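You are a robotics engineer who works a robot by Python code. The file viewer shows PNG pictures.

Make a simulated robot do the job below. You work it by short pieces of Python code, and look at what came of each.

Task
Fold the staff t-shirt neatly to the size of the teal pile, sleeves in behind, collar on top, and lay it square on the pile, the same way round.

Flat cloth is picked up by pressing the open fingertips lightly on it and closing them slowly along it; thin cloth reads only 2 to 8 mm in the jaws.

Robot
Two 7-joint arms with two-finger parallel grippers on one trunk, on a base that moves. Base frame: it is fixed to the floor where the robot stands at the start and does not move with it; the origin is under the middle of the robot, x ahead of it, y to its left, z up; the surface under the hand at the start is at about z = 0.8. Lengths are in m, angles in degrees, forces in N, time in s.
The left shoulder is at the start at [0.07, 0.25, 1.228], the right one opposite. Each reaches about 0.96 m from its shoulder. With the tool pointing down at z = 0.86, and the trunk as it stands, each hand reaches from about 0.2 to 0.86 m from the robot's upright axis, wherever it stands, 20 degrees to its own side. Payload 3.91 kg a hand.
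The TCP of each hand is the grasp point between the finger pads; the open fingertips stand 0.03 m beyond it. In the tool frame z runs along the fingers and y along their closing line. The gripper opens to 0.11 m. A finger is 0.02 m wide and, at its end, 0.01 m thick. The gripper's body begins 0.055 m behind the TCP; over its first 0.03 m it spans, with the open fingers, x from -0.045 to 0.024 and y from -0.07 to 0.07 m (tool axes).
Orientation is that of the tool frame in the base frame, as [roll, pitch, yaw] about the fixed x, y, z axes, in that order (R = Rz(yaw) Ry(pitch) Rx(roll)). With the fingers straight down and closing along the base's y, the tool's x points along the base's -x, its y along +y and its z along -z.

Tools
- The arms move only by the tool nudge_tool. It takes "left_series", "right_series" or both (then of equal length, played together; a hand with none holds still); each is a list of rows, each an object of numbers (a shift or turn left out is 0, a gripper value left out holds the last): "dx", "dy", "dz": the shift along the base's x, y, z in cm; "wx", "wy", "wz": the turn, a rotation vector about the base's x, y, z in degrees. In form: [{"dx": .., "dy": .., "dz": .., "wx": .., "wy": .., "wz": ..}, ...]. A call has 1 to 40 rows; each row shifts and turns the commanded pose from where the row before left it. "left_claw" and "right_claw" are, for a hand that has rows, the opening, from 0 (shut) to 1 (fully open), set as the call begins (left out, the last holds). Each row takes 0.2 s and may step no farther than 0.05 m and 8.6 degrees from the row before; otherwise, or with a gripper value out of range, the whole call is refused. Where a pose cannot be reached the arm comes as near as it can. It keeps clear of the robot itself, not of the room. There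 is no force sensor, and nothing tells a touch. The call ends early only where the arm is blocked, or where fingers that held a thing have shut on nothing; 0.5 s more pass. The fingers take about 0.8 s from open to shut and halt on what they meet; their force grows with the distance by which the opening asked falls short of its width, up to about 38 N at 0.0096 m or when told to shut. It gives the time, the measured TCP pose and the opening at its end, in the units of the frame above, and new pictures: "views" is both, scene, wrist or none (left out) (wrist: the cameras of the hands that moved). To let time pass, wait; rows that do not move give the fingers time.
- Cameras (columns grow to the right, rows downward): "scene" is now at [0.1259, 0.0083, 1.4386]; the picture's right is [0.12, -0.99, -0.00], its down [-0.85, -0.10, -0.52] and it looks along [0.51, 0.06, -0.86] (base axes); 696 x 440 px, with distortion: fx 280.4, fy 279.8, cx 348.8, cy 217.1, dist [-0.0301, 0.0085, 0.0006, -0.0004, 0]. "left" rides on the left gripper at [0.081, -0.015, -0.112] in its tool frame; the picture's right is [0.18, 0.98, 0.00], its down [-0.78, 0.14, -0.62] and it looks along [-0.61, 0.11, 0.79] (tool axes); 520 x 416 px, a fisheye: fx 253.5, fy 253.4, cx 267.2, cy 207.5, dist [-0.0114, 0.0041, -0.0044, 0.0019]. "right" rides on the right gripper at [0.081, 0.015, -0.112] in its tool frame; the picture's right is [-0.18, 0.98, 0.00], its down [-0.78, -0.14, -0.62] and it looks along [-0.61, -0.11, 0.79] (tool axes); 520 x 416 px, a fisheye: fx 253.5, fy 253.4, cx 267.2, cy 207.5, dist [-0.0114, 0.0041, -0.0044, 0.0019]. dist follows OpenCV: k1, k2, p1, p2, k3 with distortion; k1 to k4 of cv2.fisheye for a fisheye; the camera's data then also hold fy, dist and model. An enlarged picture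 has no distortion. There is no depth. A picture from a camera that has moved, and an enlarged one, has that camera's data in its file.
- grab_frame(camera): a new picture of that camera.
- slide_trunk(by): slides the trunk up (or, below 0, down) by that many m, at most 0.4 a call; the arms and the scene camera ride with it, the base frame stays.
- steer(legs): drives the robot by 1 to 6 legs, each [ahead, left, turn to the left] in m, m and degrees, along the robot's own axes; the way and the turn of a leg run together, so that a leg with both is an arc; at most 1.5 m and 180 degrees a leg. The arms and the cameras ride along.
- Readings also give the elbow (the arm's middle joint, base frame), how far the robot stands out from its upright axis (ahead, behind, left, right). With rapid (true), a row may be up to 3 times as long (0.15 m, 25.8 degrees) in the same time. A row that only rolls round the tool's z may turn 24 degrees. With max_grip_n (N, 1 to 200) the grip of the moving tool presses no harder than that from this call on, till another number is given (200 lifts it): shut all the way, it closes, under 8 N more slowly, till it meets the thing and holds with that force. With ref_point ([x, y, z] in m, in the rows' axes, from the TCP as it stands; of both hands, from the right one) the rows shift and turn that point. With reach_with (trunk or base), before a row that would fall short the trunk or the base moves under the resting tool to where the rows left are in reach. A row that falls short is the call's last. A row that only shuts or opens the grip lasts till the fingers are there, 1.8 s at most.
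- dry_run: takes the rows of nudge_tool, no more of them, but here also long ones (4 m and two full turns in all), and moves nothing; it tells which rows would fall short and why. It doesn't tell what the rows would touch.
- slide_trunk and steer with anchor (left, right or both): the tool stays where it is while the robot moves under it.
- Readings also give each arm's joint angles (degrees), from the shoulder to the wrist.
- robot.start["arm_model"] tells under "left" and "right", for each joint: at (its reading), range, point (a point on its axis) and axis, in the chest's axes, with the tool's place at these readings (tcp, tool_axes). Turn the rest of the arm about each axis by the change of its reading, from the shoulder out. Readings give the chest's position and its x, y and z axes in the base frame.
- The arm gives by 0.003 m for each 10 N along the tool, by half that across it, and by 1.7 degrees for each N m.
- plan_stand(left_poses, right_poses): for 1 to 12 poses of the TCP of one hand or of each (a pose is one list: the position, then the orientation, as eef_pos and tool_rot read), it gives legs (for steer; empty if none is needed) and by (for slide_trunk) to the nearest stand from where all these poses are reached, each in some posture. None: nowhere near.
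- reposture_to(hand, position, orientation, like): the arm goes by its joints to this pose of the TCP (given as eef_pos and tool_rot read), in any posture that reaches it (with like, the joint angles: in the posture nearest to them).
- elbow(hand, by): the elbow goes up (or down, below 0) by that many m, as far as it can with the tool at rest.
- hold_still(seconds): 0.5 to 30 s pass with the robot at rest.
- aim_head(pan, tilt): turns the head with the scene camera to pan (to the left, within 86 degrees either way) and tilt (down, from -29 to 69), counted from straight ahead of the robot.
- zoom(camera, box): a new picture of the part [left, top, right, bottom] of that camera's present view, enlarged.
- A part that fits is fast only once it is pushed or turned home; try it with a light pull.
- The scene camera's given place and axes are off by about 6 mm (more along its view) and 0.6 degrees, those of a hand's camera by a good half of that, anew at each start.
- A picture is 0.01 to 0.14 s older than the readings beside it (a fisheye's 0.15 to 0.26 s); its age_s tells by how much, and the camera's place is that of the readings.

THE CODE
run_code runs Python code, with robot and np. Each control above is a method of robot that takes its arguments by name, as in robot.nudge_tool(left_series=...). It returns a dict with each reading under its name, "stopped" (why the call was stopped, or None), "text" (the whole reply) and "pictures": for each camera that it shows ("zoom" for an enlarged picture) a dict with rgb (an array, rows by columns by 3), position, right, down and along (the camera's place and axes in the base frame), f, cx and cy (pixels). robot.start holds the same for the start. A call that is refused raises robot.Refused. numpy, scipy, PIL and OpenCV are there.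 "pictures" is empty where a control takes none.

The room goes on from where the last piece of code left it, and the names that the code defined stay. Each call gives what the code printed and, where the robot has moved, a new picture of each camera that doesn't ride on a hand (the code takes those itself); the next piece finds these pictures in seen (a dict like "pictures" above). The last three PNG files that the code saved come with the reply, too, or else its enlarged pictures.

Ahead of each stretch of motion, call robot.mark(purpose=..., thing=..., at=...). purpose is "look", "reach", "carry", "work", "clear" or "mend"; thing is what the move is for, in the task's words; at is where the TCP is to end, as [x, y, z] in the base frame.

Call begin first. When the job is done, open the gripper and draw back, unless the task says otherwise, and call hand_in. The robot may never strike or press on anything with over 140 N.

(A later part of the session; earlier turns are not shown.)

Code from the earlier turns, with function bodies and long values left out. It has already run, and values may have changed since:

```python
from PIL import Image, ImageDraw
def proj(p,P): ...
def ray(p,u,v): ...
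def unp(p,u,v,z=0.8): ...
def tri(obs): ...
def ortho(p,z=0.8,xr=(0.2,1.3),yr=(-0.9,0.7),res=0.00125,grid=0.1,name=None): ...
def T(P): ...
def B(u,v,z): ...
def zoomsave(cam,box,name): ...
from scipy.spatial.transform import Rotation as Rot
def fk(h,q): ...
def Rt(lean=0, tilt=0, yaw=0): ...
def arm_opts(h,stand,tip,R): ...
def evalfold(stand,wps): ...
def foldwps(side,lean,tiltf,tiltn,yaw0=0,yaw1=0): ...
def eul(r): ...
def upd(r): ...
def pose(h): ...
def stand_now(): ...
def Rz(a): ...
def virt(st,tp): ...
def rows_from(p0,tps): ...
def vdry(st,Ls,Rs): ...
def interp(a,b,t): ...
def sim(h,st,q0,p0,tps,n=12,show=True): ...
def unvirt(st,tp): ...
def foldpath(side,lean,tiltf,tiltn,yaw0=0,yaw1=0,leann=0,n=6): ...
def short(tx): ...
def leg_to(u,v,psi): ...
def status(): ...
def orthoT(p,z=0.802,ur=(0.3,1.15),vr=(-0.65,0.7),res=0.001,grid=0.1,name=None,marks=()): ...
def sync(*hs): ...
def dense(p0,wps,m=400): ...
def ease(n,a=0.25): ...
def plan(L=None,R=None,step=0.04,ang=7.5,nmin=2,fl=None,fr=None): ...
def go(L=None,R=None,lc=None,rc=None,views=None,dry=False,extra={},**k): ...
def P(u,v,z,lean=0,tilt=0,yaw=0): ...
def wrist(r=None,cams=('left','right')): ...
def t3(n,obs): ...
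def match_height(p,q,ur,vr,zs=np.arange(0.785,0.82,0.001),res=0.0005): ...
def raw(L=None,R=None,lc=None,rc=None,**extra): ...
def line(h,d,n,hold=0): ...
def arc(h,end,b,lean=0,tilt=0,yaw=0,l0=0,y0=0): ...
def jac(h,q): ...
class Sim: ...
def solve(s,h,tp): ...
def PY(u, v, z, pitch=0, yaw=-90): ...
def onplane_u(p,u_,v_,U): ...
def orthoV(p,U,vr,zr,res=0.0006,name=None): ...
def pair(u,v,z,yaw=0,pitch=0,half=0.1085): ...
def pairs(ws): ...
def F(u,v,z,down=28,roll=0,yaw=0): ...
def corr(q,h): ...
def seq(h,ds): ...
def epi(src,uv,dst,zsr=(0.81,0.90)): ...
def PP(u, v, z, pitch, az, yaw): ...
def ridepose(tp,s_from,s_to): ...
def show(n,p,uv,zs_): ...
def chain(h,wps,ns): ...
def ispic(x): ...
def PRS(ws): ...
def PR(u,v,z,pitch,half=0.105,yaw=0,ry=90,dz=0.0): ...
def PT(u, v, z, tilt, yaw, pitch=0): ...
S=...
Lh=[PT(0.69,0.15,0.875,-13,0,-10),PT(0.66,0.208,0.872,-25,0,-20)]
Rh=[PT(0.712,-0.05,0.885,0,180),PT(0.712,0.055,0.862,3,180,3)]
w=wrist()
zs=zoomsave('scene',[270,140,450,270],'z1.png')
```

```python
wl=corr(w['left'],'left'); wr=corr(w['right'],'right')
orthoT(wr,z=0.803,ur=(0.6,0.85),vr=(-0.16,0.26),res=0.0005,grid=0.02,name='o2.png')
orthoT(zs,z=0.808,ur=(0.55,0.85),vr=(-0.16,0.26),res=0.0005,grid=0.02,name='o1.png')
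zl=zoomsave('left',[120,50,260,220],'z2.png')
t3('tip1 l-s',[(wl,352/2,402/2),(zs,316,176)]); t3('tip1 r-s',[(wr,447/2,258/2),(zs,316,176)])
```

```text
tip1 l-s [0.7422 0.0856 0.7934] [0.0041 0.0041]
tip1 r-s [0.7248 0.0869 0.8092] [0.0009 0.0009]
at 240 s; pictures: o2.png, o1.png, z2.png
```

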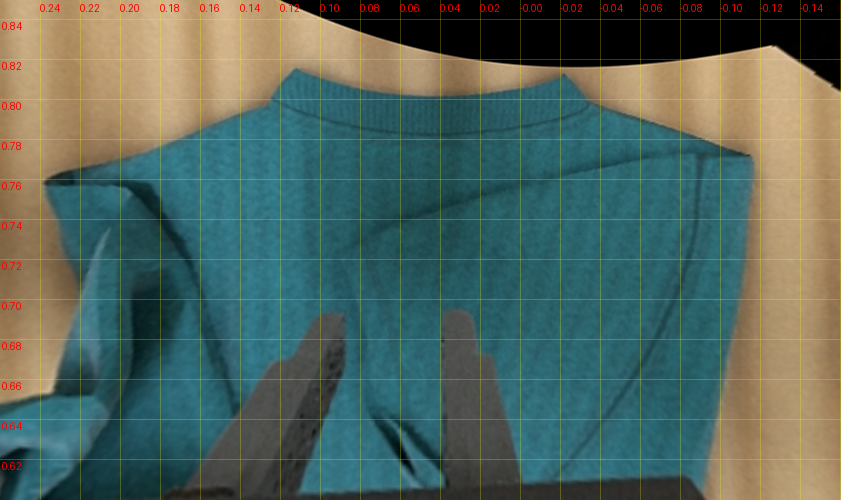

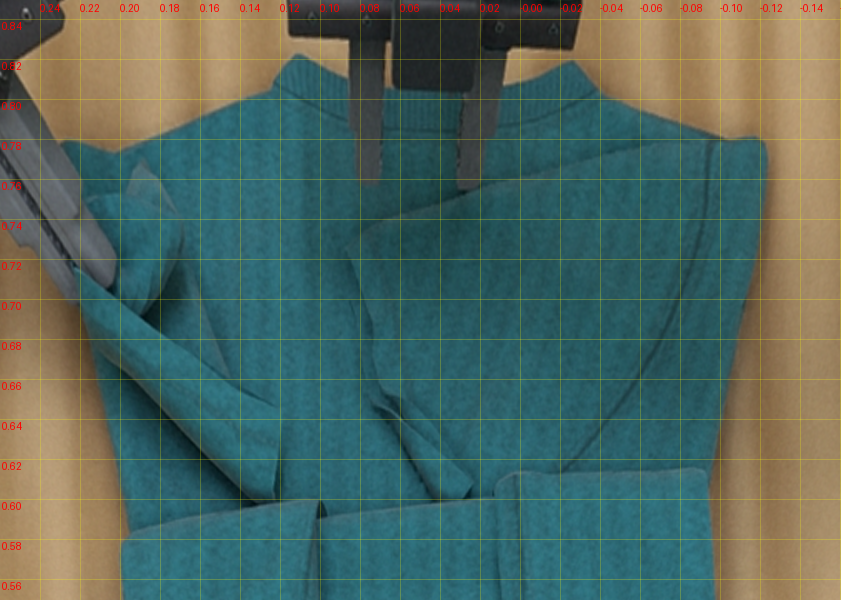

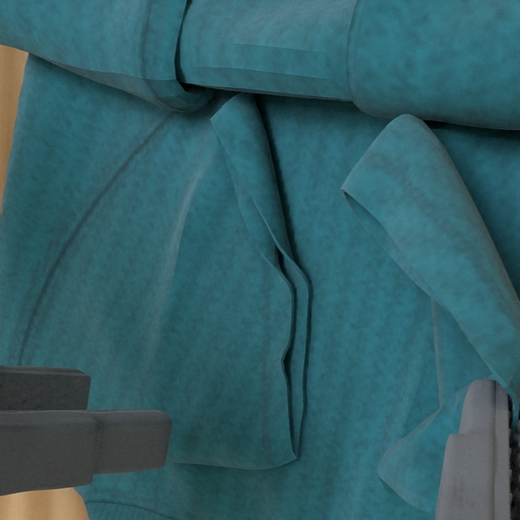

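```python
r=raw(R=chain('right',[PT(0.709,0.074,0.825,0,180),PT(0.709,0.077,0.803,0,180)],(2,3))); status()
za=zoomsave('right',[160,70,380,240],'z1.png')
d=[(0,-0.002,-0.0005),(0,-0.004,-0.0005),(0,-0.005,-0.0005),(0,-0.005,-0.0005),(0,-0.005,-0.0005)]
r=raw(R=seq('right',d),rc=0,max_grip_n=20); status()
d=[(0,0.001,0.008),(-0.002,0.005,0.018),(-0.005,0.012,0.026)]
r=raw(R=seq('right',d)); status()
zl=zoomsave('left',[80,50,280,240],'z2.png')
zr=zoomsave('right',[100,0,480,260],'z3.png')
```

```text
t 241.1 stand [ 0.086  0.052 -1.1   -0.001]
left tip [0.6585 0.2081 0.8715] z [-0.32 -0.42 -0.85] y [-0.14  0.91 -0.4 ] gap 0.0025 elbow [0.444 0.542 1.081] [61.2, 40.9, -70.9, 86.9, 100.2, -84.6, 46.1]
right tip [0.7081 0.0756 0.802 ] z [-0.    0.01 -1.  ] y [ 0.   -1.   -0.01] gap 0.0339 elbow [ 0.506 -0.238  1.048] [62.8, 7.4, -78.6, 71.2, -117.8, 87.6, 60.2]
t 242.6 stand [ 0.086  0.052 -1.1   -0.001]
left tip [0.6585 0.2081 0.8716] z [-0.31 -0.42 -0.85] y [-0.14  0.91 -0.4 ] gap 0.0025 elbow [0.444 0.542 1.081] [61.2, 40.9, -70.9, 86.9, 100.2, -84.6, 46.1]
right tip [0.7076 0.071  0.8017] z [-0.  0. -1.] y [ 0.01 -1.   -0.  ] gap 0.0021 elbow [ 0.506 -0.243  1.048] [62.7, 8.0, -78.7, 71.8, -117.9, 87.7, 60.2]
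t 243.8 stand [ 0.086  0.052 -1.1   -0.001]
left tip [0.6585 0.2082 0.8715] z [-0.31 -0.42 -0.85] y [-0.14  0.91 -0.4 ] gap 0.0025 elbow [0.444 0.542 1.081] [61.2, 40.9, -70.9, 86.9, 100.2, -84.6, 46.1]
right tip [0.7033 0.0833 0.8279] z [-0. -0. -1.] y [ 0.01 -1.    0.  ] gap 0.0022 elbow [ 0.512 -0.238  1.058] [64.4, 7.2, -78.0, 73.4, -116.8, 90.2, 62.1]
at 244 s; pictures: scene, z1.png, z2.png, z3.png
```

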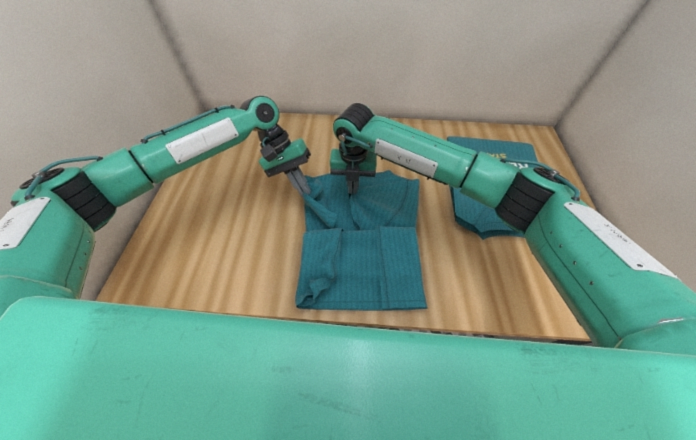

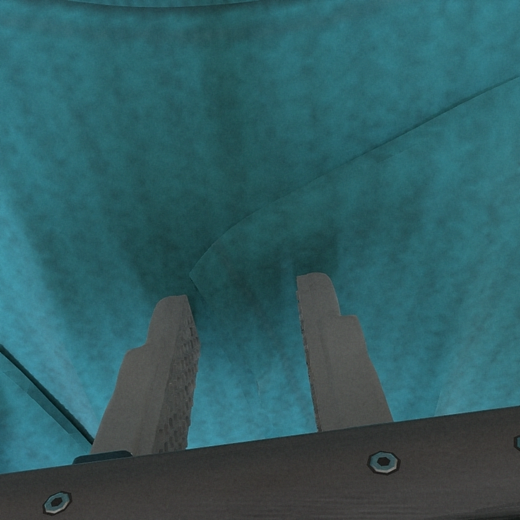

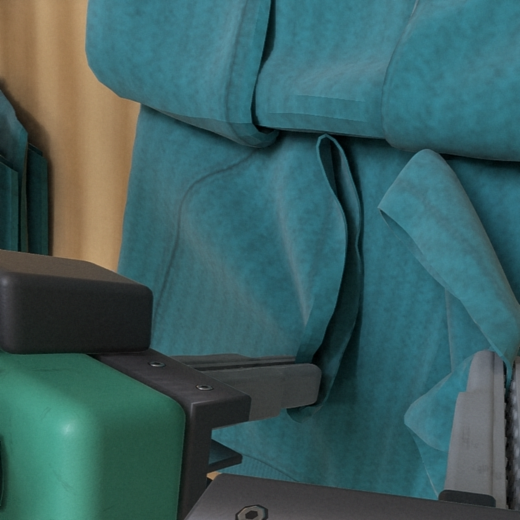

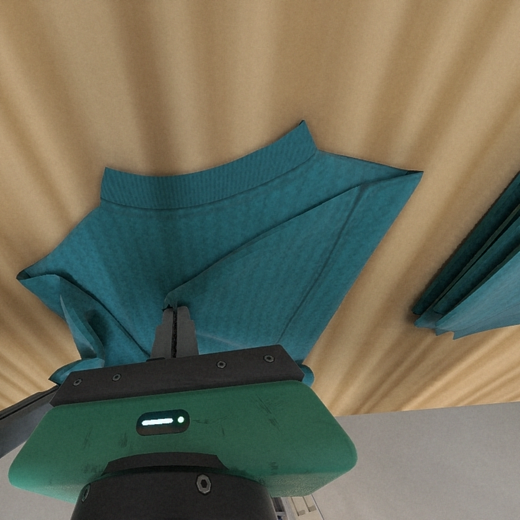

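```python
robot.mark(purpose='mend',thing='right sleeve of the staff t-shirt',at=B(0.686,0.10,0.84).tolist())
r=raw(R=chain('right',[PT(0.695,0.102,0.826,10,180),PT(0.688,0.113,0.811,18,180)],(3,3))); status()
zs=zoomsave('scene',[270,140,450,270],'z1.png')
orthoT(zs,z=0.808,ur=(0.55,0.85),vr=(-0.16,0.26),res=0.0005,grid=0.02,name='o1.png')
w=wrist(cams=['right']); wr=corr(w['right'],'right')
orthoT(wr,z=0.803,ur=(0.6,0.85),vr=(-0.16,0.26),res=0.0005,grid=0.02,name='o2.png')
```

```text
t 245.7 stand [ 0.086  0.052 -1.1   -0.001]
left tip [0.6585 0.208  0.8716] z [-0.32 -0.42 -0.85] y [-0.14  0.91 -0.4 ] gap 0.0025 elbow [0.444 0.542 1.081] [61.2, 40.9, -70.9, 86.8, 100.2, -84.6, 46.0]
right tip [0.687  0.1114 0.8114] z [-0.    0.31 -0.95] y [ 0.   -0.95 -0.31] gap 0.0022 elbow [ 0.485 -0.271  1.018] [57.1, 12.0, -72.3, 79.1, -114.3, 76.7, 59.0]
at 246 s; pictures: scene, o1.png, right.png, o2.png
```

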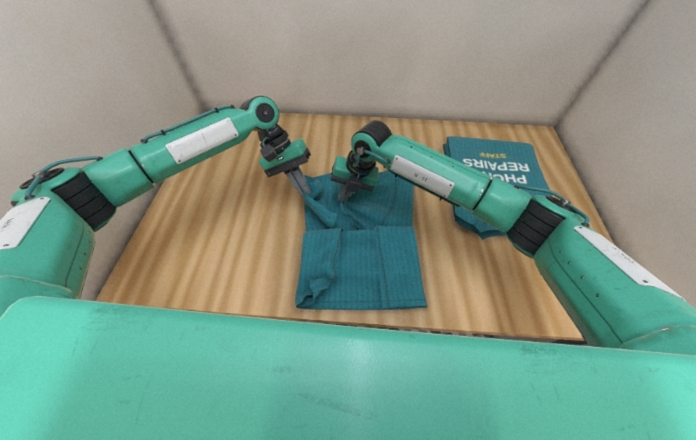

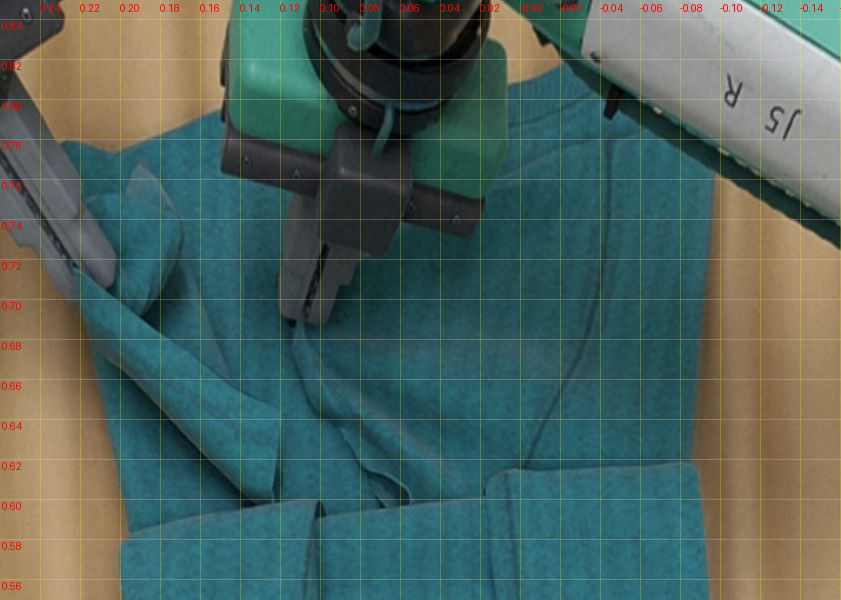

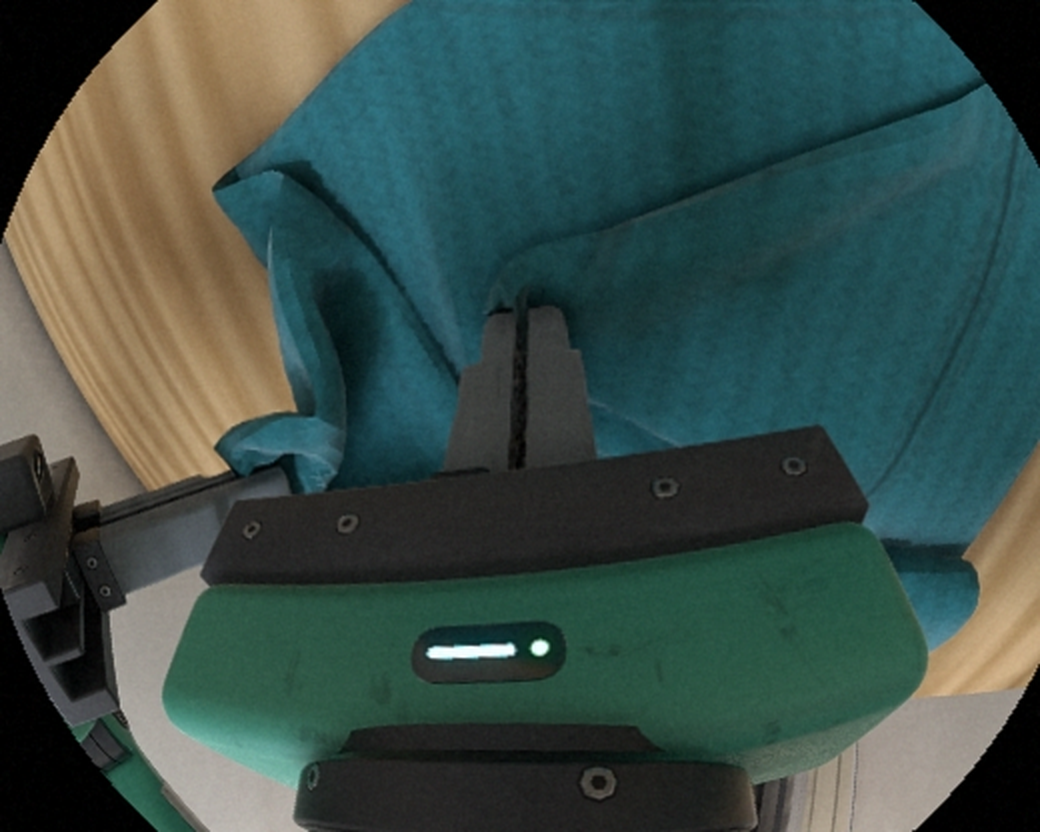

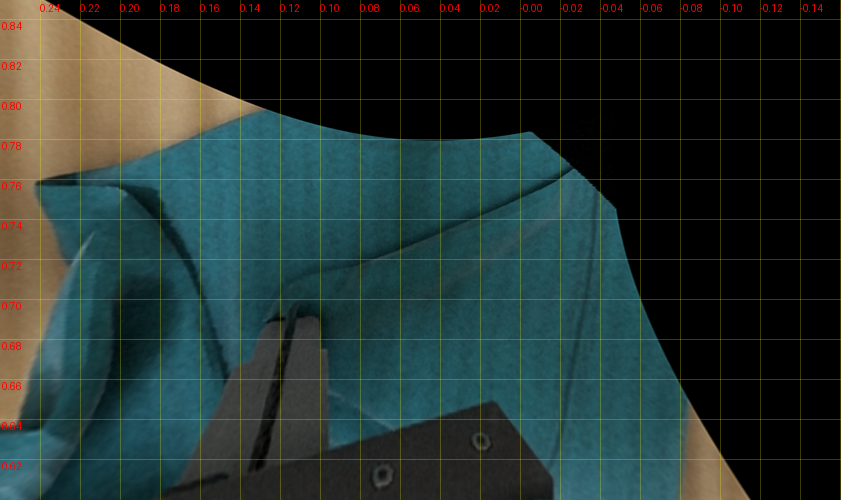

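```python
r=raw(R=chain('right',[PT(0.680,0.129,0.809,22,180)],(3,)))
r=raw(R=seq('right',[(0,0.002,0.002),(0,0.005,0.005),(0,0.005,0.012)]),rc=0.022/0.11)
robot.mark(purpose='clear',thing='right sleeve of the staff t-shirt',at=B(0.62,-0.2,0.93).tolist())
Rk=[PT(0.678,0.115,0.86,20,180),PT(0.66,-0.05,0.89,8,160),PT(0.62,-0.20,0.90,0,130,8)]
S=Sim(); S.move('k',R=Rk)
r=go(R=Rk,step=0.045); status()
zs=zoomsave('scene',[270,140,450,270],'z1.png')
orthoT(zs,z=0.808,ur=(0.55,0.85),vr=(-0.16,0.26),res=0.0005,grid=0.02,name='o1.png')
```

```text
k [ 0.09  0.05 -1.1  -0.  ]
    l [ 61  40 -71  85 100 -85  45] tip [0.66 0.21 0.87] elb [0.44 0.54 1.08] vext 0.538 err 0.0
    r [  55   50  -64  114 -117   93  106] tip [ 0.62 -0.2   0.9 ] elb [ 0.37 -0.5   1.08] vext -0.496 err 0.0
t 251.4 stand [ 0.086  0.052 -1.1   -0.002]
left tip [0.6585 0.2072 0.8718] z [-0.31 -0.42 -0.85] y [-0.14  0.91 -0.4 ] gap 0.0025 elbow [0.444 0.542 1.081] [61.2, 40.8, -70.9, 86.7, 100.2, -84.6, 46.0]
right tip [ 0.6192 -0.2014  0.8999] z [ 0.14 -0.   -0.99] y [-0.76 -0.65 -0.11] gap 0.0223 elbow [ 0.37 -0.5   1.08] [54.9, 50.4, -63.6, 115.3, -117.4, 92.9, 106.6]
at 251 s; pictures: scene, z1.png, o1.png
```

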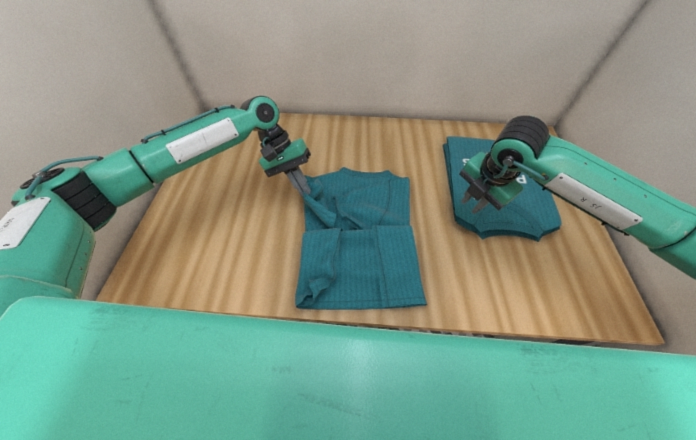

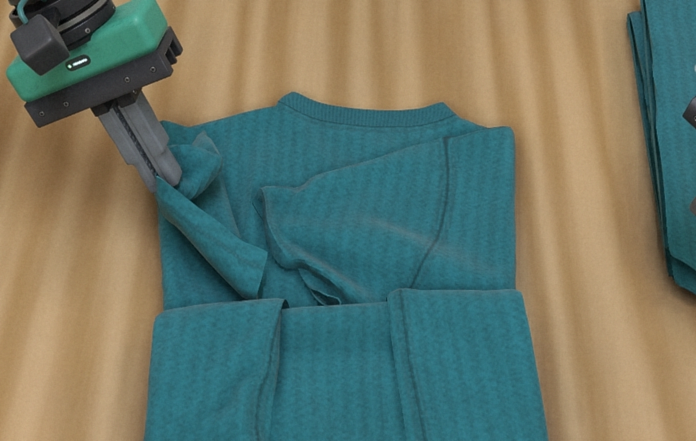

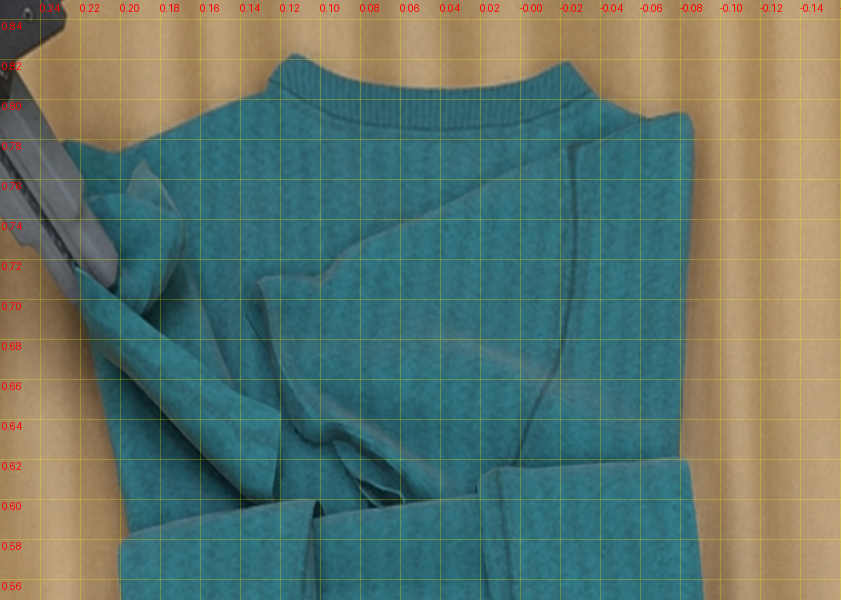

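```python
Lk=[PT(0.685,0.13,0.885,-14,0,-10),PT(0.683,0.06,0.866,-2,0,-2),PT(0.671,0.012,0.822,8,0,0)]
S=Sim(); S.move('k',L=Lk)
robot.mark(purpose='mend',thing='left sleeve of the staff t-shirt',at=B(0.671,0.008,0.852).tolist())
r=go(L=Lk,step=0.028); status()
zs=zoomsave('scene',[270,140,450,270],'z1.png')
orthoT(zs,z=0.808,ur=(0.55,0.85),vr=(-0.16,0.26),res=0.0005,grid=0.02,name='o1.png')
w=wrist(cams=['left']); wl=corr(w['left'],'left')
orthoT(wl,z=0.81,ur=(0.55,0.85),vr=(-0.16,0.26),res=0.0005,grid=0.02,name='o2.png')
```

```text
k [ 0.09  0.05 -1.1  -0.  ]
    l [ 70   7 -91  75  69 -90  71] tip [0.67 0.01 0.82] elb [0.53 0.32 1.09] vext 0.526 err 0.0
    r [  55   50  -64  114 -117   93  106] tip [ 0.62 -0.2   0.9 ] elb [ 0.37 -0.5   1.08] vext -0.497 err 0.0
t 254.6 stand [ 0.086  0.052 -1.1   -0.002]
left tip [0.6699 0.0119 0.8222] z [-0.    0.13 -0.99] y [-0.    0.99  0.13] gap 0.0025 elbow [0.537 0.327 1.096] [70.8, 7.8, -90.8, 77.7, 69.7, -90.1, 72.7]
right tip [ 0.6191 -0.202   0.899 ] z [ 0.14 -0.   -0.99] y [-0.76 -0.65 -0.11] gap 0.0223 elbow [ 0.37  -0.5    1.079] [54.9, 50.3, -63.6, 115.3, -117.5, 92.9, 106.6]
at 255 s; pictures: scene, o1.png, left.png, o2.png
```

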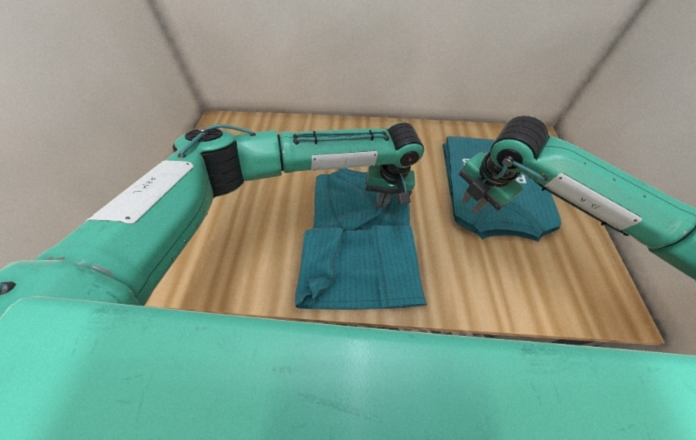

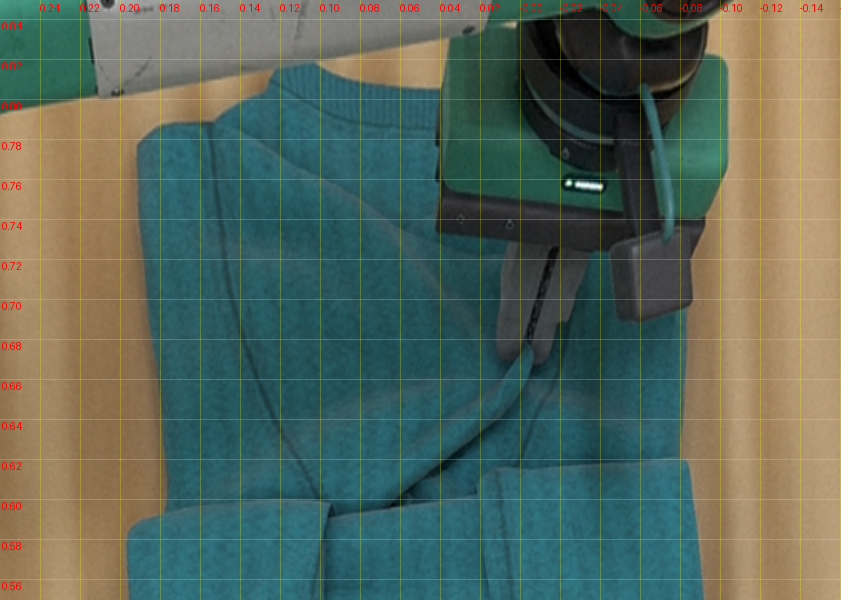

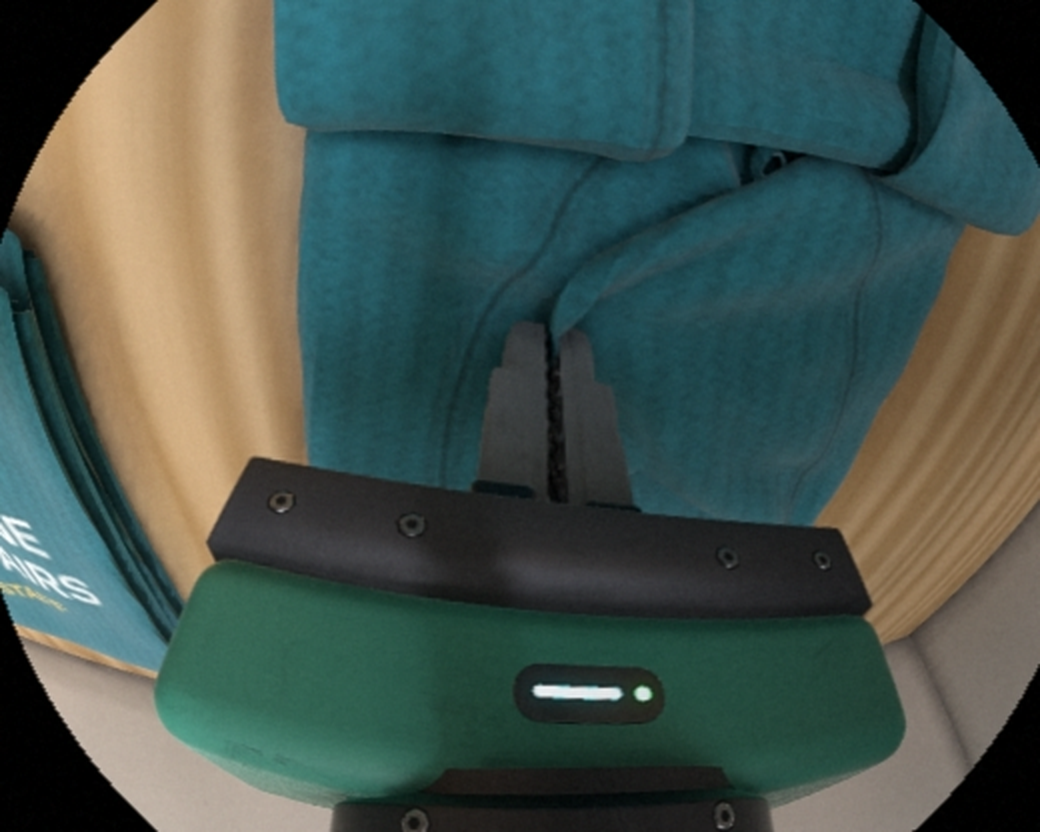

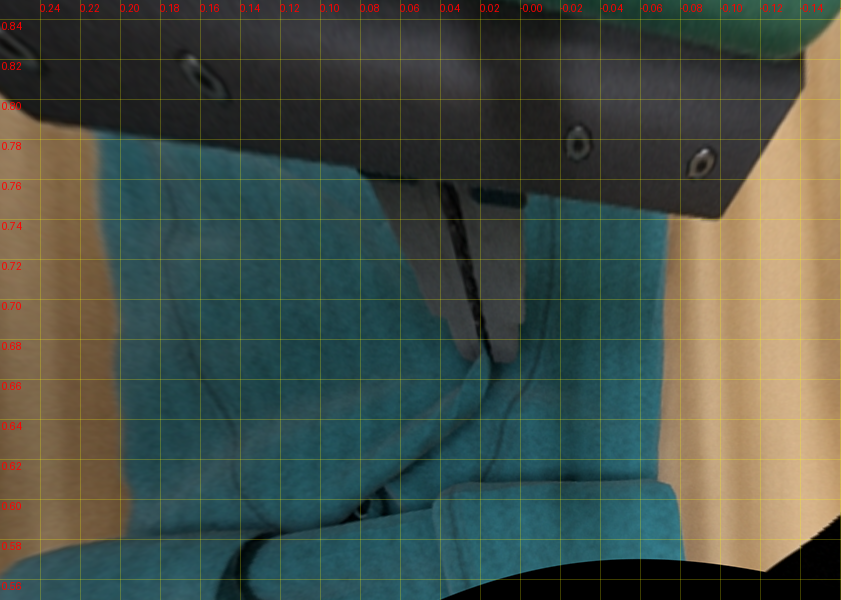

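```python
r=raw(L=chain('left',[PT(0.656,-0.010,0.818,12,0)],(4,)))
r=raw(L=seq('left',[(0,-0.002,0.002),(0,-0.005,0.005),(0,-0.005,0.012)]),lc=0.032/0.11)
robot.mark(purpose='mend',thing='hem of the staff t-shirt',at=B(0.45,0.15,0.90).tolist())
Lk=[PT(0.65,-0.005,0.86,10,0),PT(0.56,0.07,0.885,4,-20),PT(0.47,0.14,0.865,0,-40)]
S=Sim(); S.move('k',L=Lk)
r=go(L=Lk,step=0.045); status()
zs=zoomsave('scene',[250,150,470,330],'z1.png')
orthoT(zs,z=0.81,ur=(0.36,0.88),vr=(-0.2,0.3),res=0.0006,grid=0.05,name='o1.png')
w=wrist(cams=['left'])
```

```text
k [ 0.09  0.05 -1.1  -0.  ]
    l [ 69  35 -94 127  67 -88  54] tip [0.47 0.14 0.86] elb [0.48 0.51 1.11] vext 0.51 err 0.0
    r [  55   50  -64  114 -117   92  106] tip [ 0.62 -0.2   0.9 ] elb [ 0.37 -0.5   1.08] vext -0.498 err 0.0
t 259.1 stand [ 0.086  0.052 -1.1   -0.002]
left tip [0.4685 0.1398 0.8649] z [-0.  0. -1.] y [ 0.64  0.77 -0.  ] gap 0.0316 elbow [0.48  0.51  1.109] [69.9, 35.4, -94.5, 128.4, 67.0, -87.7, 55.2]
right tip [ 0.6192 -0.2016  0.899 ] z [ 0.14 -0.   -0.99] y [-0.76 -0.65 -0.11] gap 0.0223 elbow [ 0.37  -0.501  1.079] [54.9, 50.3, -63.6, 115.2, -117.5, 92.8, 106.5]
at 259 s; pictures: scene, z1.png, o1.png, left.png
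```

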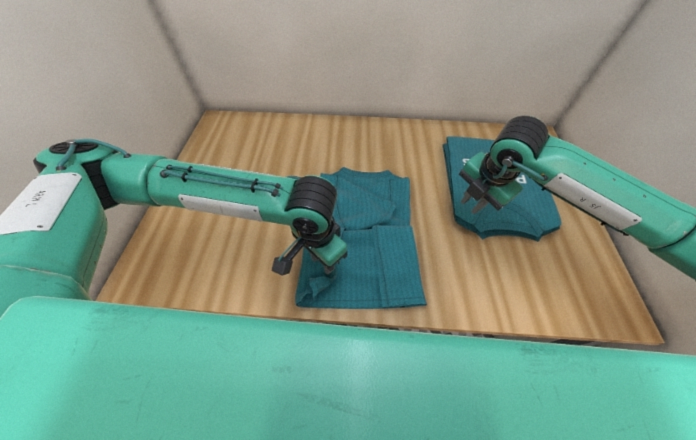

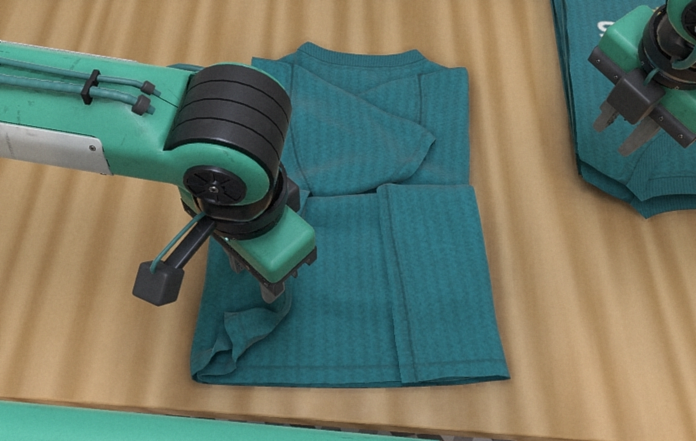

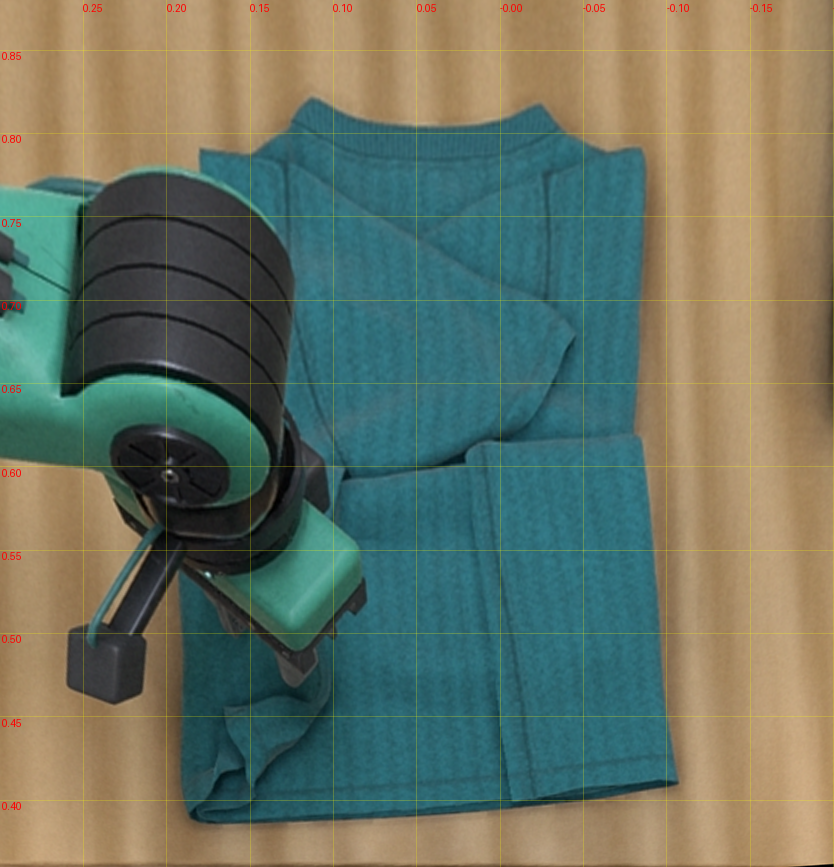

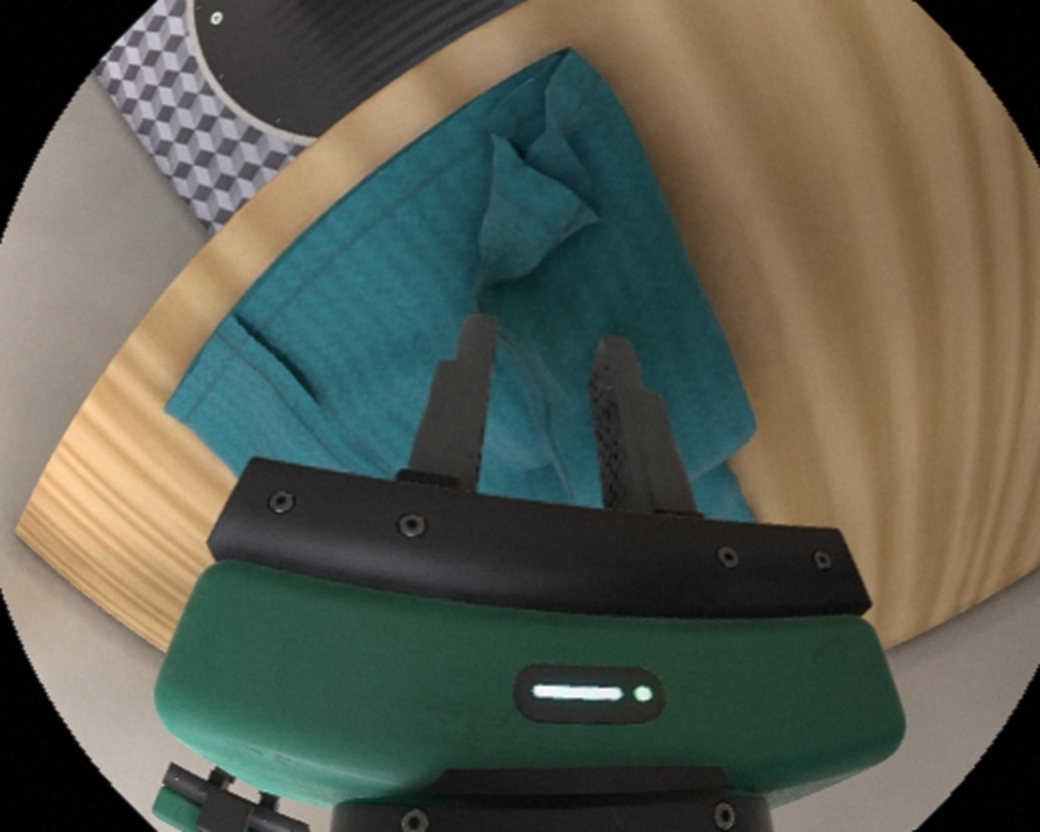

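```python
wl=corr(w['left'],'left')
t3('ear tip',[(wl,598/2,217/2),(zs,224,313)])
t3('ear low',[(wl,495/2,135/2),(zs,235,368)])
t3('corner',[(wl,570/2,48/2),(zs,194,380)])
zl=zoomsave('left',[200,10,340,170],'z2.png')
zq=zoomsave('scene',[285,260,345,315],'z3.png')
orthoT(wl,z=0.812,ur=(0.35,0.55),vr=(0.02,0.24),res=0.0003,grid=0.02,name='o2.png')
```

```text
ear tip [0.4646 0.1709 0.7818] [0.0008 0.0008]
ear low [0.4082 0.151  0.7884] [0.0003 0.0003]
corner [0.3917 0.1918 0.7925] [0.0047 0.0047]
at 259 s; pictures: z2.png, z3.png, o2.png
```

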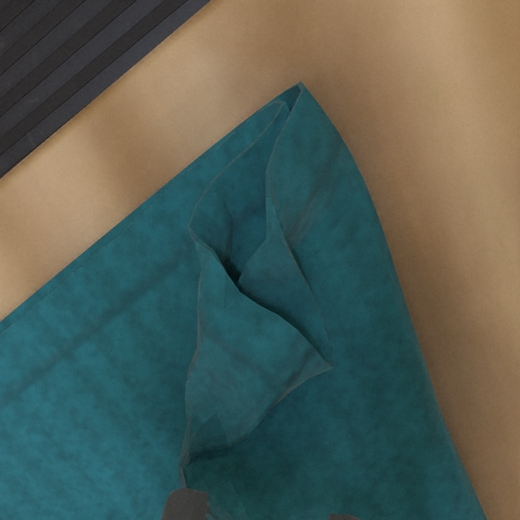

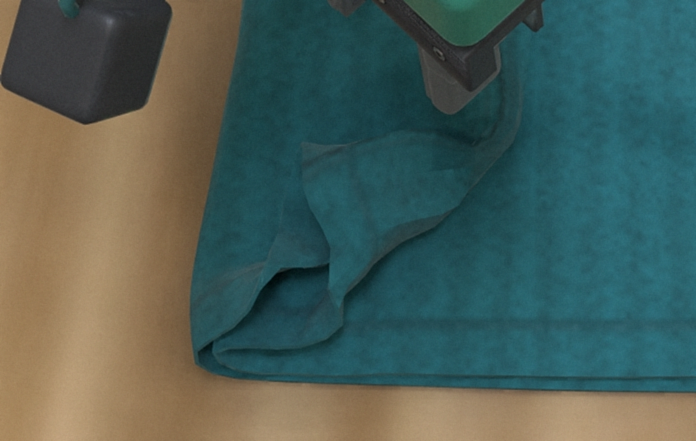

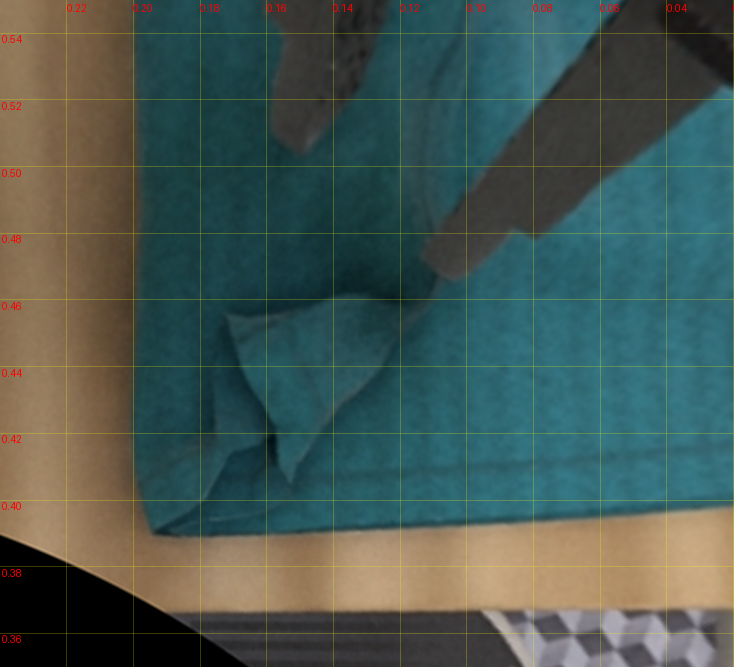

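```python
robot.mark(purpose='mend',thing='hem of the staff t-shirt',at=B(0.45,0.166,0.842).tolist())
r=raw(L=chain('left',[PT(0.452,0.165,0.84,0,-38),PT(0.451,0.167,0.8125,0,-38)],(2,3)),lc=0.04/0.11); status()
za=zoomsave('left',[170,70,390,240],'z1.png')
d=[(-0.001,-0.002,0),(-0.003,-0.004,0),(-0.004,-0.005,0),(-0.004,-0.005,0),(-0.004,-0.005,0)]
r=raw(L=seq('left',d),lc=0,max_grip_n=20); status()
r=raw(L=chain('left',[PT(0.44,0.152,0.835,0,-38),PT(0.424,0.125,0.842,0,-42)],(2,2))); status()
zl=zoomsave('left',[120,20,420,260],'z2.png')
zq=zoomsave('scene',[270,230,400,320],'z3.png')
```

```text
t 260.5 stand [ 0.086  0.052 -1.1   -0.002]
left tip [0.4496 0.1668 0.8131] z [ 0.  0. -1.] y [0.62 0.79 0.01] gap 0.0396 elbow [0.452 0.534 1.085] [64.3, 39.5, -98.6, 128.9, 58.3, -84.1, 55.6]
right tip [ 0.6191 -0.2017  0.8993] z [ 0.14 -0.   -0.99] y [-0.76 -0.65 -0.11] gap 0.0223 elbow [ 0.37  -0.501  1.079] [54.9, 50.3, -63.6, 115.2, -117.5, 92.8, 106.5]
t 262.2 stand [ 0.086  0.052 -1.1   -0.001]
left tip [0.4457 0.1615 0.8124] z [-0. -0. -1.] y [ 0.62  0.79 -0.  ] gap 0.0045 elbow [0.456 0.529 1.084] [64.5, 38.7, -99.3, 128.9, 58.3, -83.8, 56.7]
right tip [ 0.6191 -0.2018  0.8992] z [ 0.14 -0.   -0.99] y [-0.76 -0.65 -0.11] gap 0.0223 elbow [ 0.37  -0.501  1.079] [54.9, 50.3, -63.6, 115.2, -117.5, 92.8, 106.5]
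t 263.8 stand [ 0.086  0.052 -1.1   -0.001]
left tip [0.4222 0.1254 0.8424] z [-0.  0. -1.] y [0.67 0.74 0.  ] gap 0.004 elbow [0.481 0.49  1.082] [65.8, 32.2, -97.7, 131.7, 61.0, -88.9, 60.4]
right tip [ 0.6191 -0.2017  0.8993] z [ 0.14 -0.   -0.99] y [-0.76 -0.65 -0.11] gap 0.0223 elbow [ 0.37  -0.5    1.079] [54.9, 50.3, -63.6, 115.2, -117.5, 92.8, 106.5]
at 264 s; pictures: scene, z1.png, z2.png, z3.png
```

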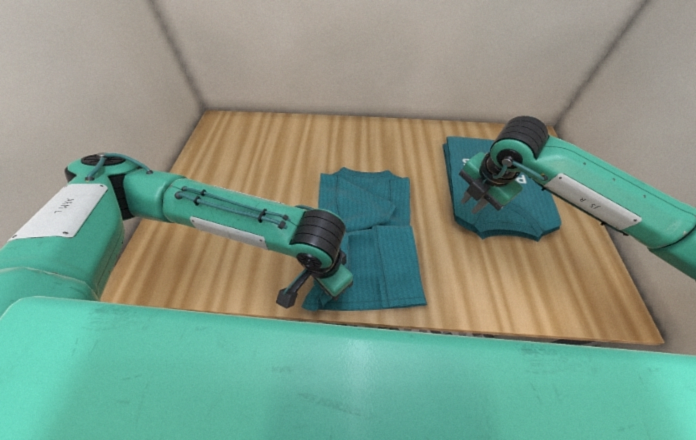

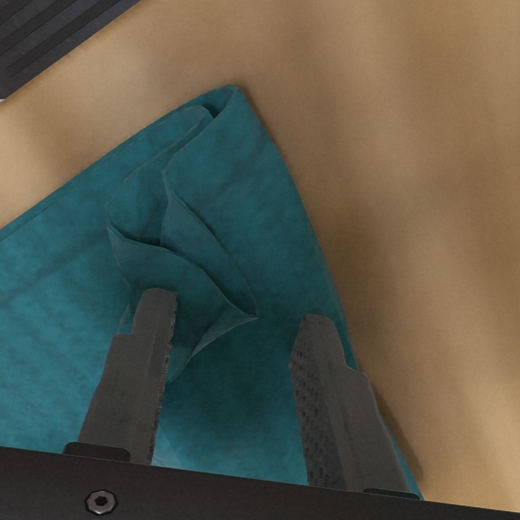

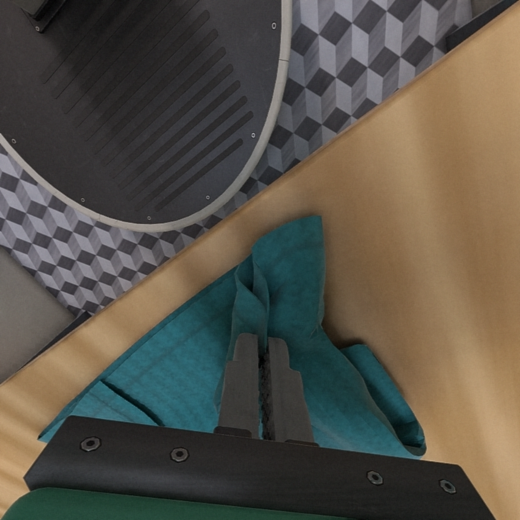

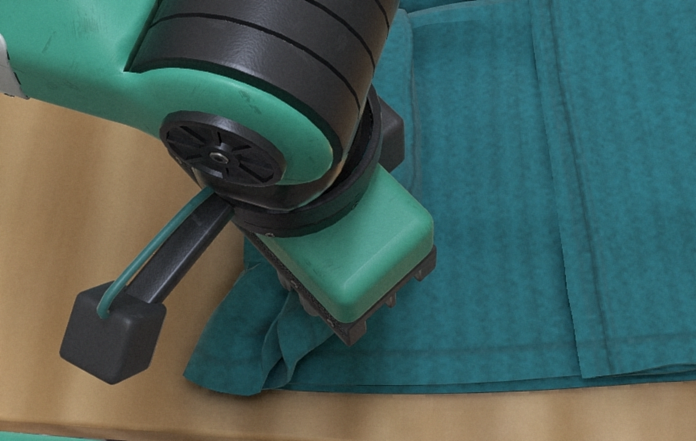

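```python
w=wrist(cams=['left']); wl=corr(w['left'],'left')
orthoT(wl,z=0.812,ur=(0.35,0.65),vr=(-0.06,0.26),res=0.0004,grid=0.02,name='o2.png')
wr=corr(robot.grab_frame(camera='right')['pictures']['right'],'right')
print(proj(wr,B(0.44,0.15,0.82)))
Image.fromarray(wr['rgb']).resize((1040,832),Image.LANCZOS).save('right.png')
```

```text
[259.1185 338.8984]
at 264 s; pictures: left.png, o2.png, right.png
```

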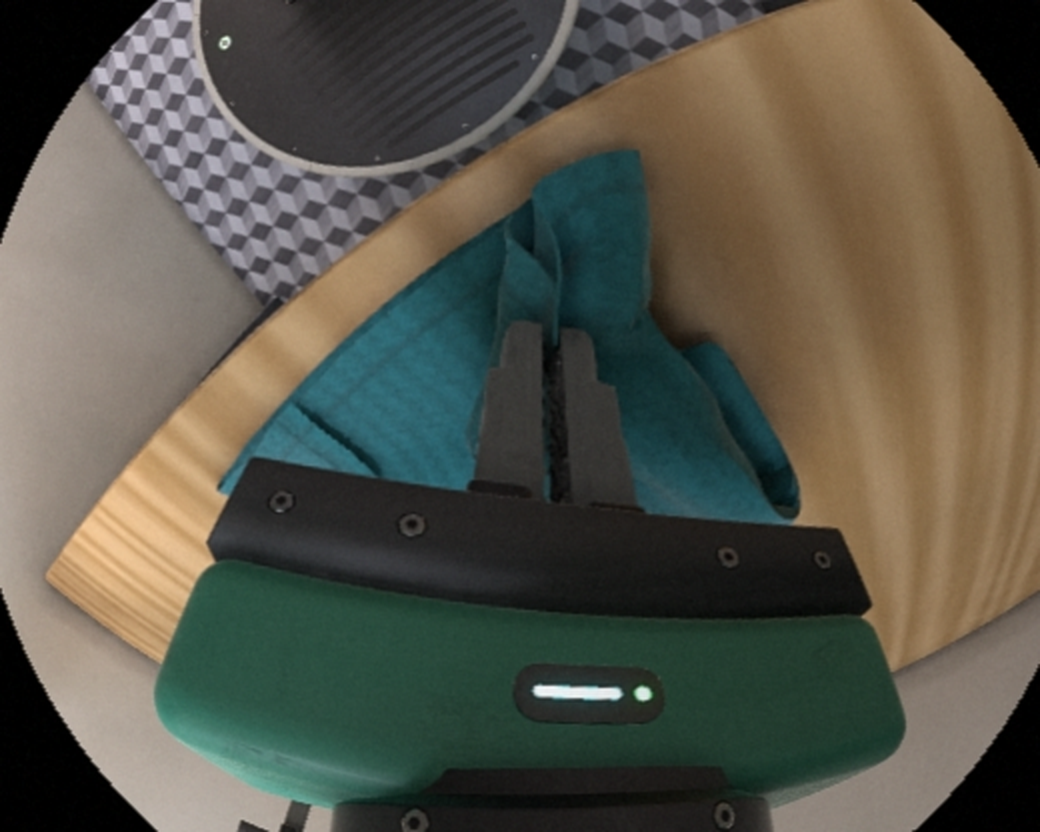

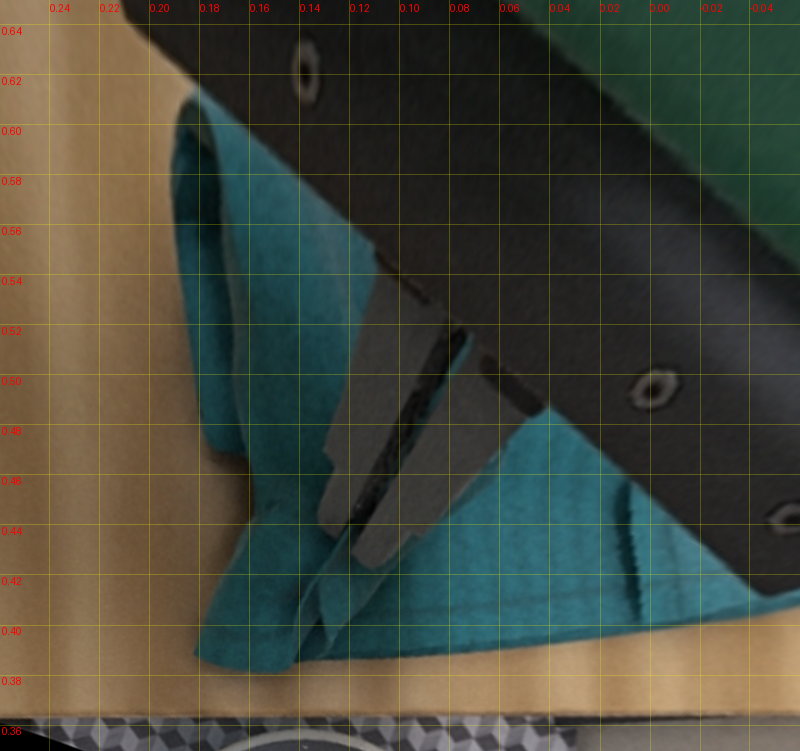

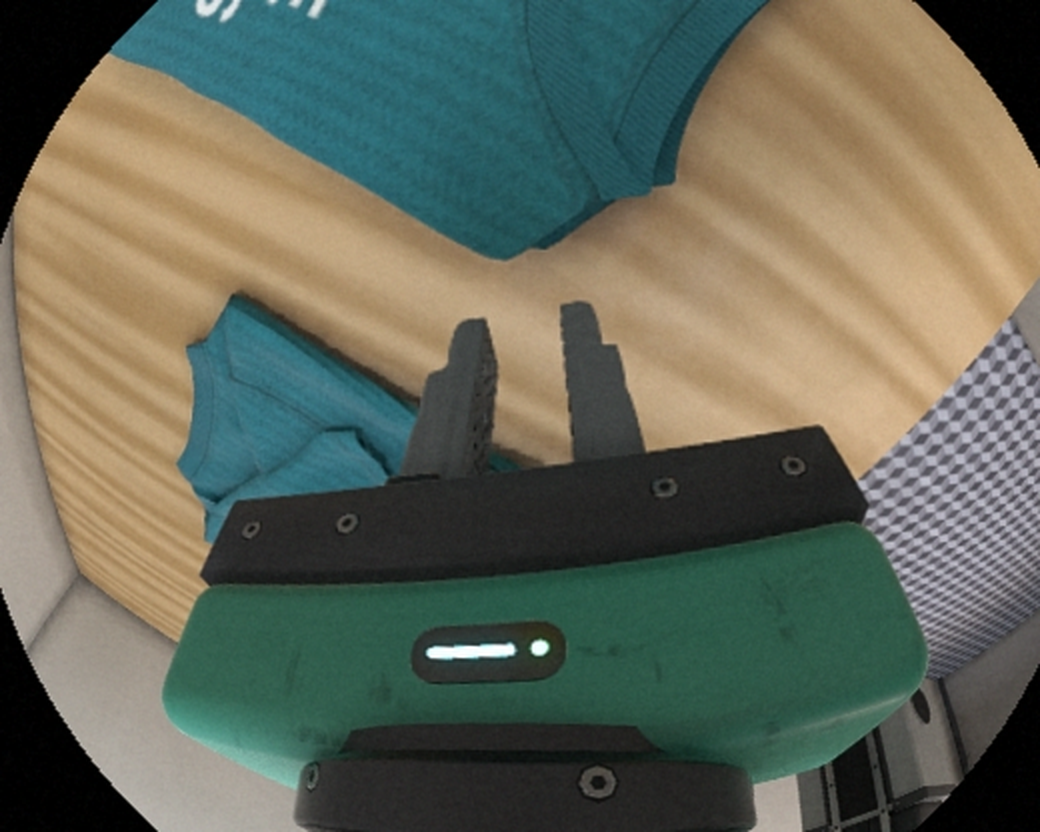

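```python
r=raw(L=chain('left',[PT(0.436,0.141,0.8165,0,-40)],(3,)))
r=raw(L=seq('left',[(0,0,0),(-0.002,-0.003,0)])+chain('left',[PT(0.395,0.075,0.8155,0,-40)],(7,))[1:]+[PT(0.396,0.068,0.83,0,-42),PT(0.40,0.075,0.855,0,-48)],lc=0.022/0.11); status()
w=wrist(cams=['left']); wl=corr(w['left'],'left')
orthoT(wl,z=0.812,ur=(0.35,0.65),vr=(-0.06,0.26),res=0.0004,grid=0.02,name='o2.png')
```

```text
t 267.6 stand [ 0.086  0.052 -1.1   -0.002]
left tip [0.3984 0.0745 0.8556] z [-0.  0. -1.] y [ 0.74  0.67 -0.  ] gap 0.0221 elbow [0.505 0.429 1.07 ] [65.9, 22.6, -97.0, 130.7, 62.6, -92.7, 62.0]
right tip [ 0.6191 -0.2022  0.8991] z [ 0.14 -0.   -0.99] y [-0.76 -0.65 -0.11] gap 0.0223 elbow [ 0.37  -0.5    1.079] [54.9, 50.3, -63.6, 115.2, -117.4, 92.9, 106.5]
at 268 s; pictures: scene, left.png, o2.png
```

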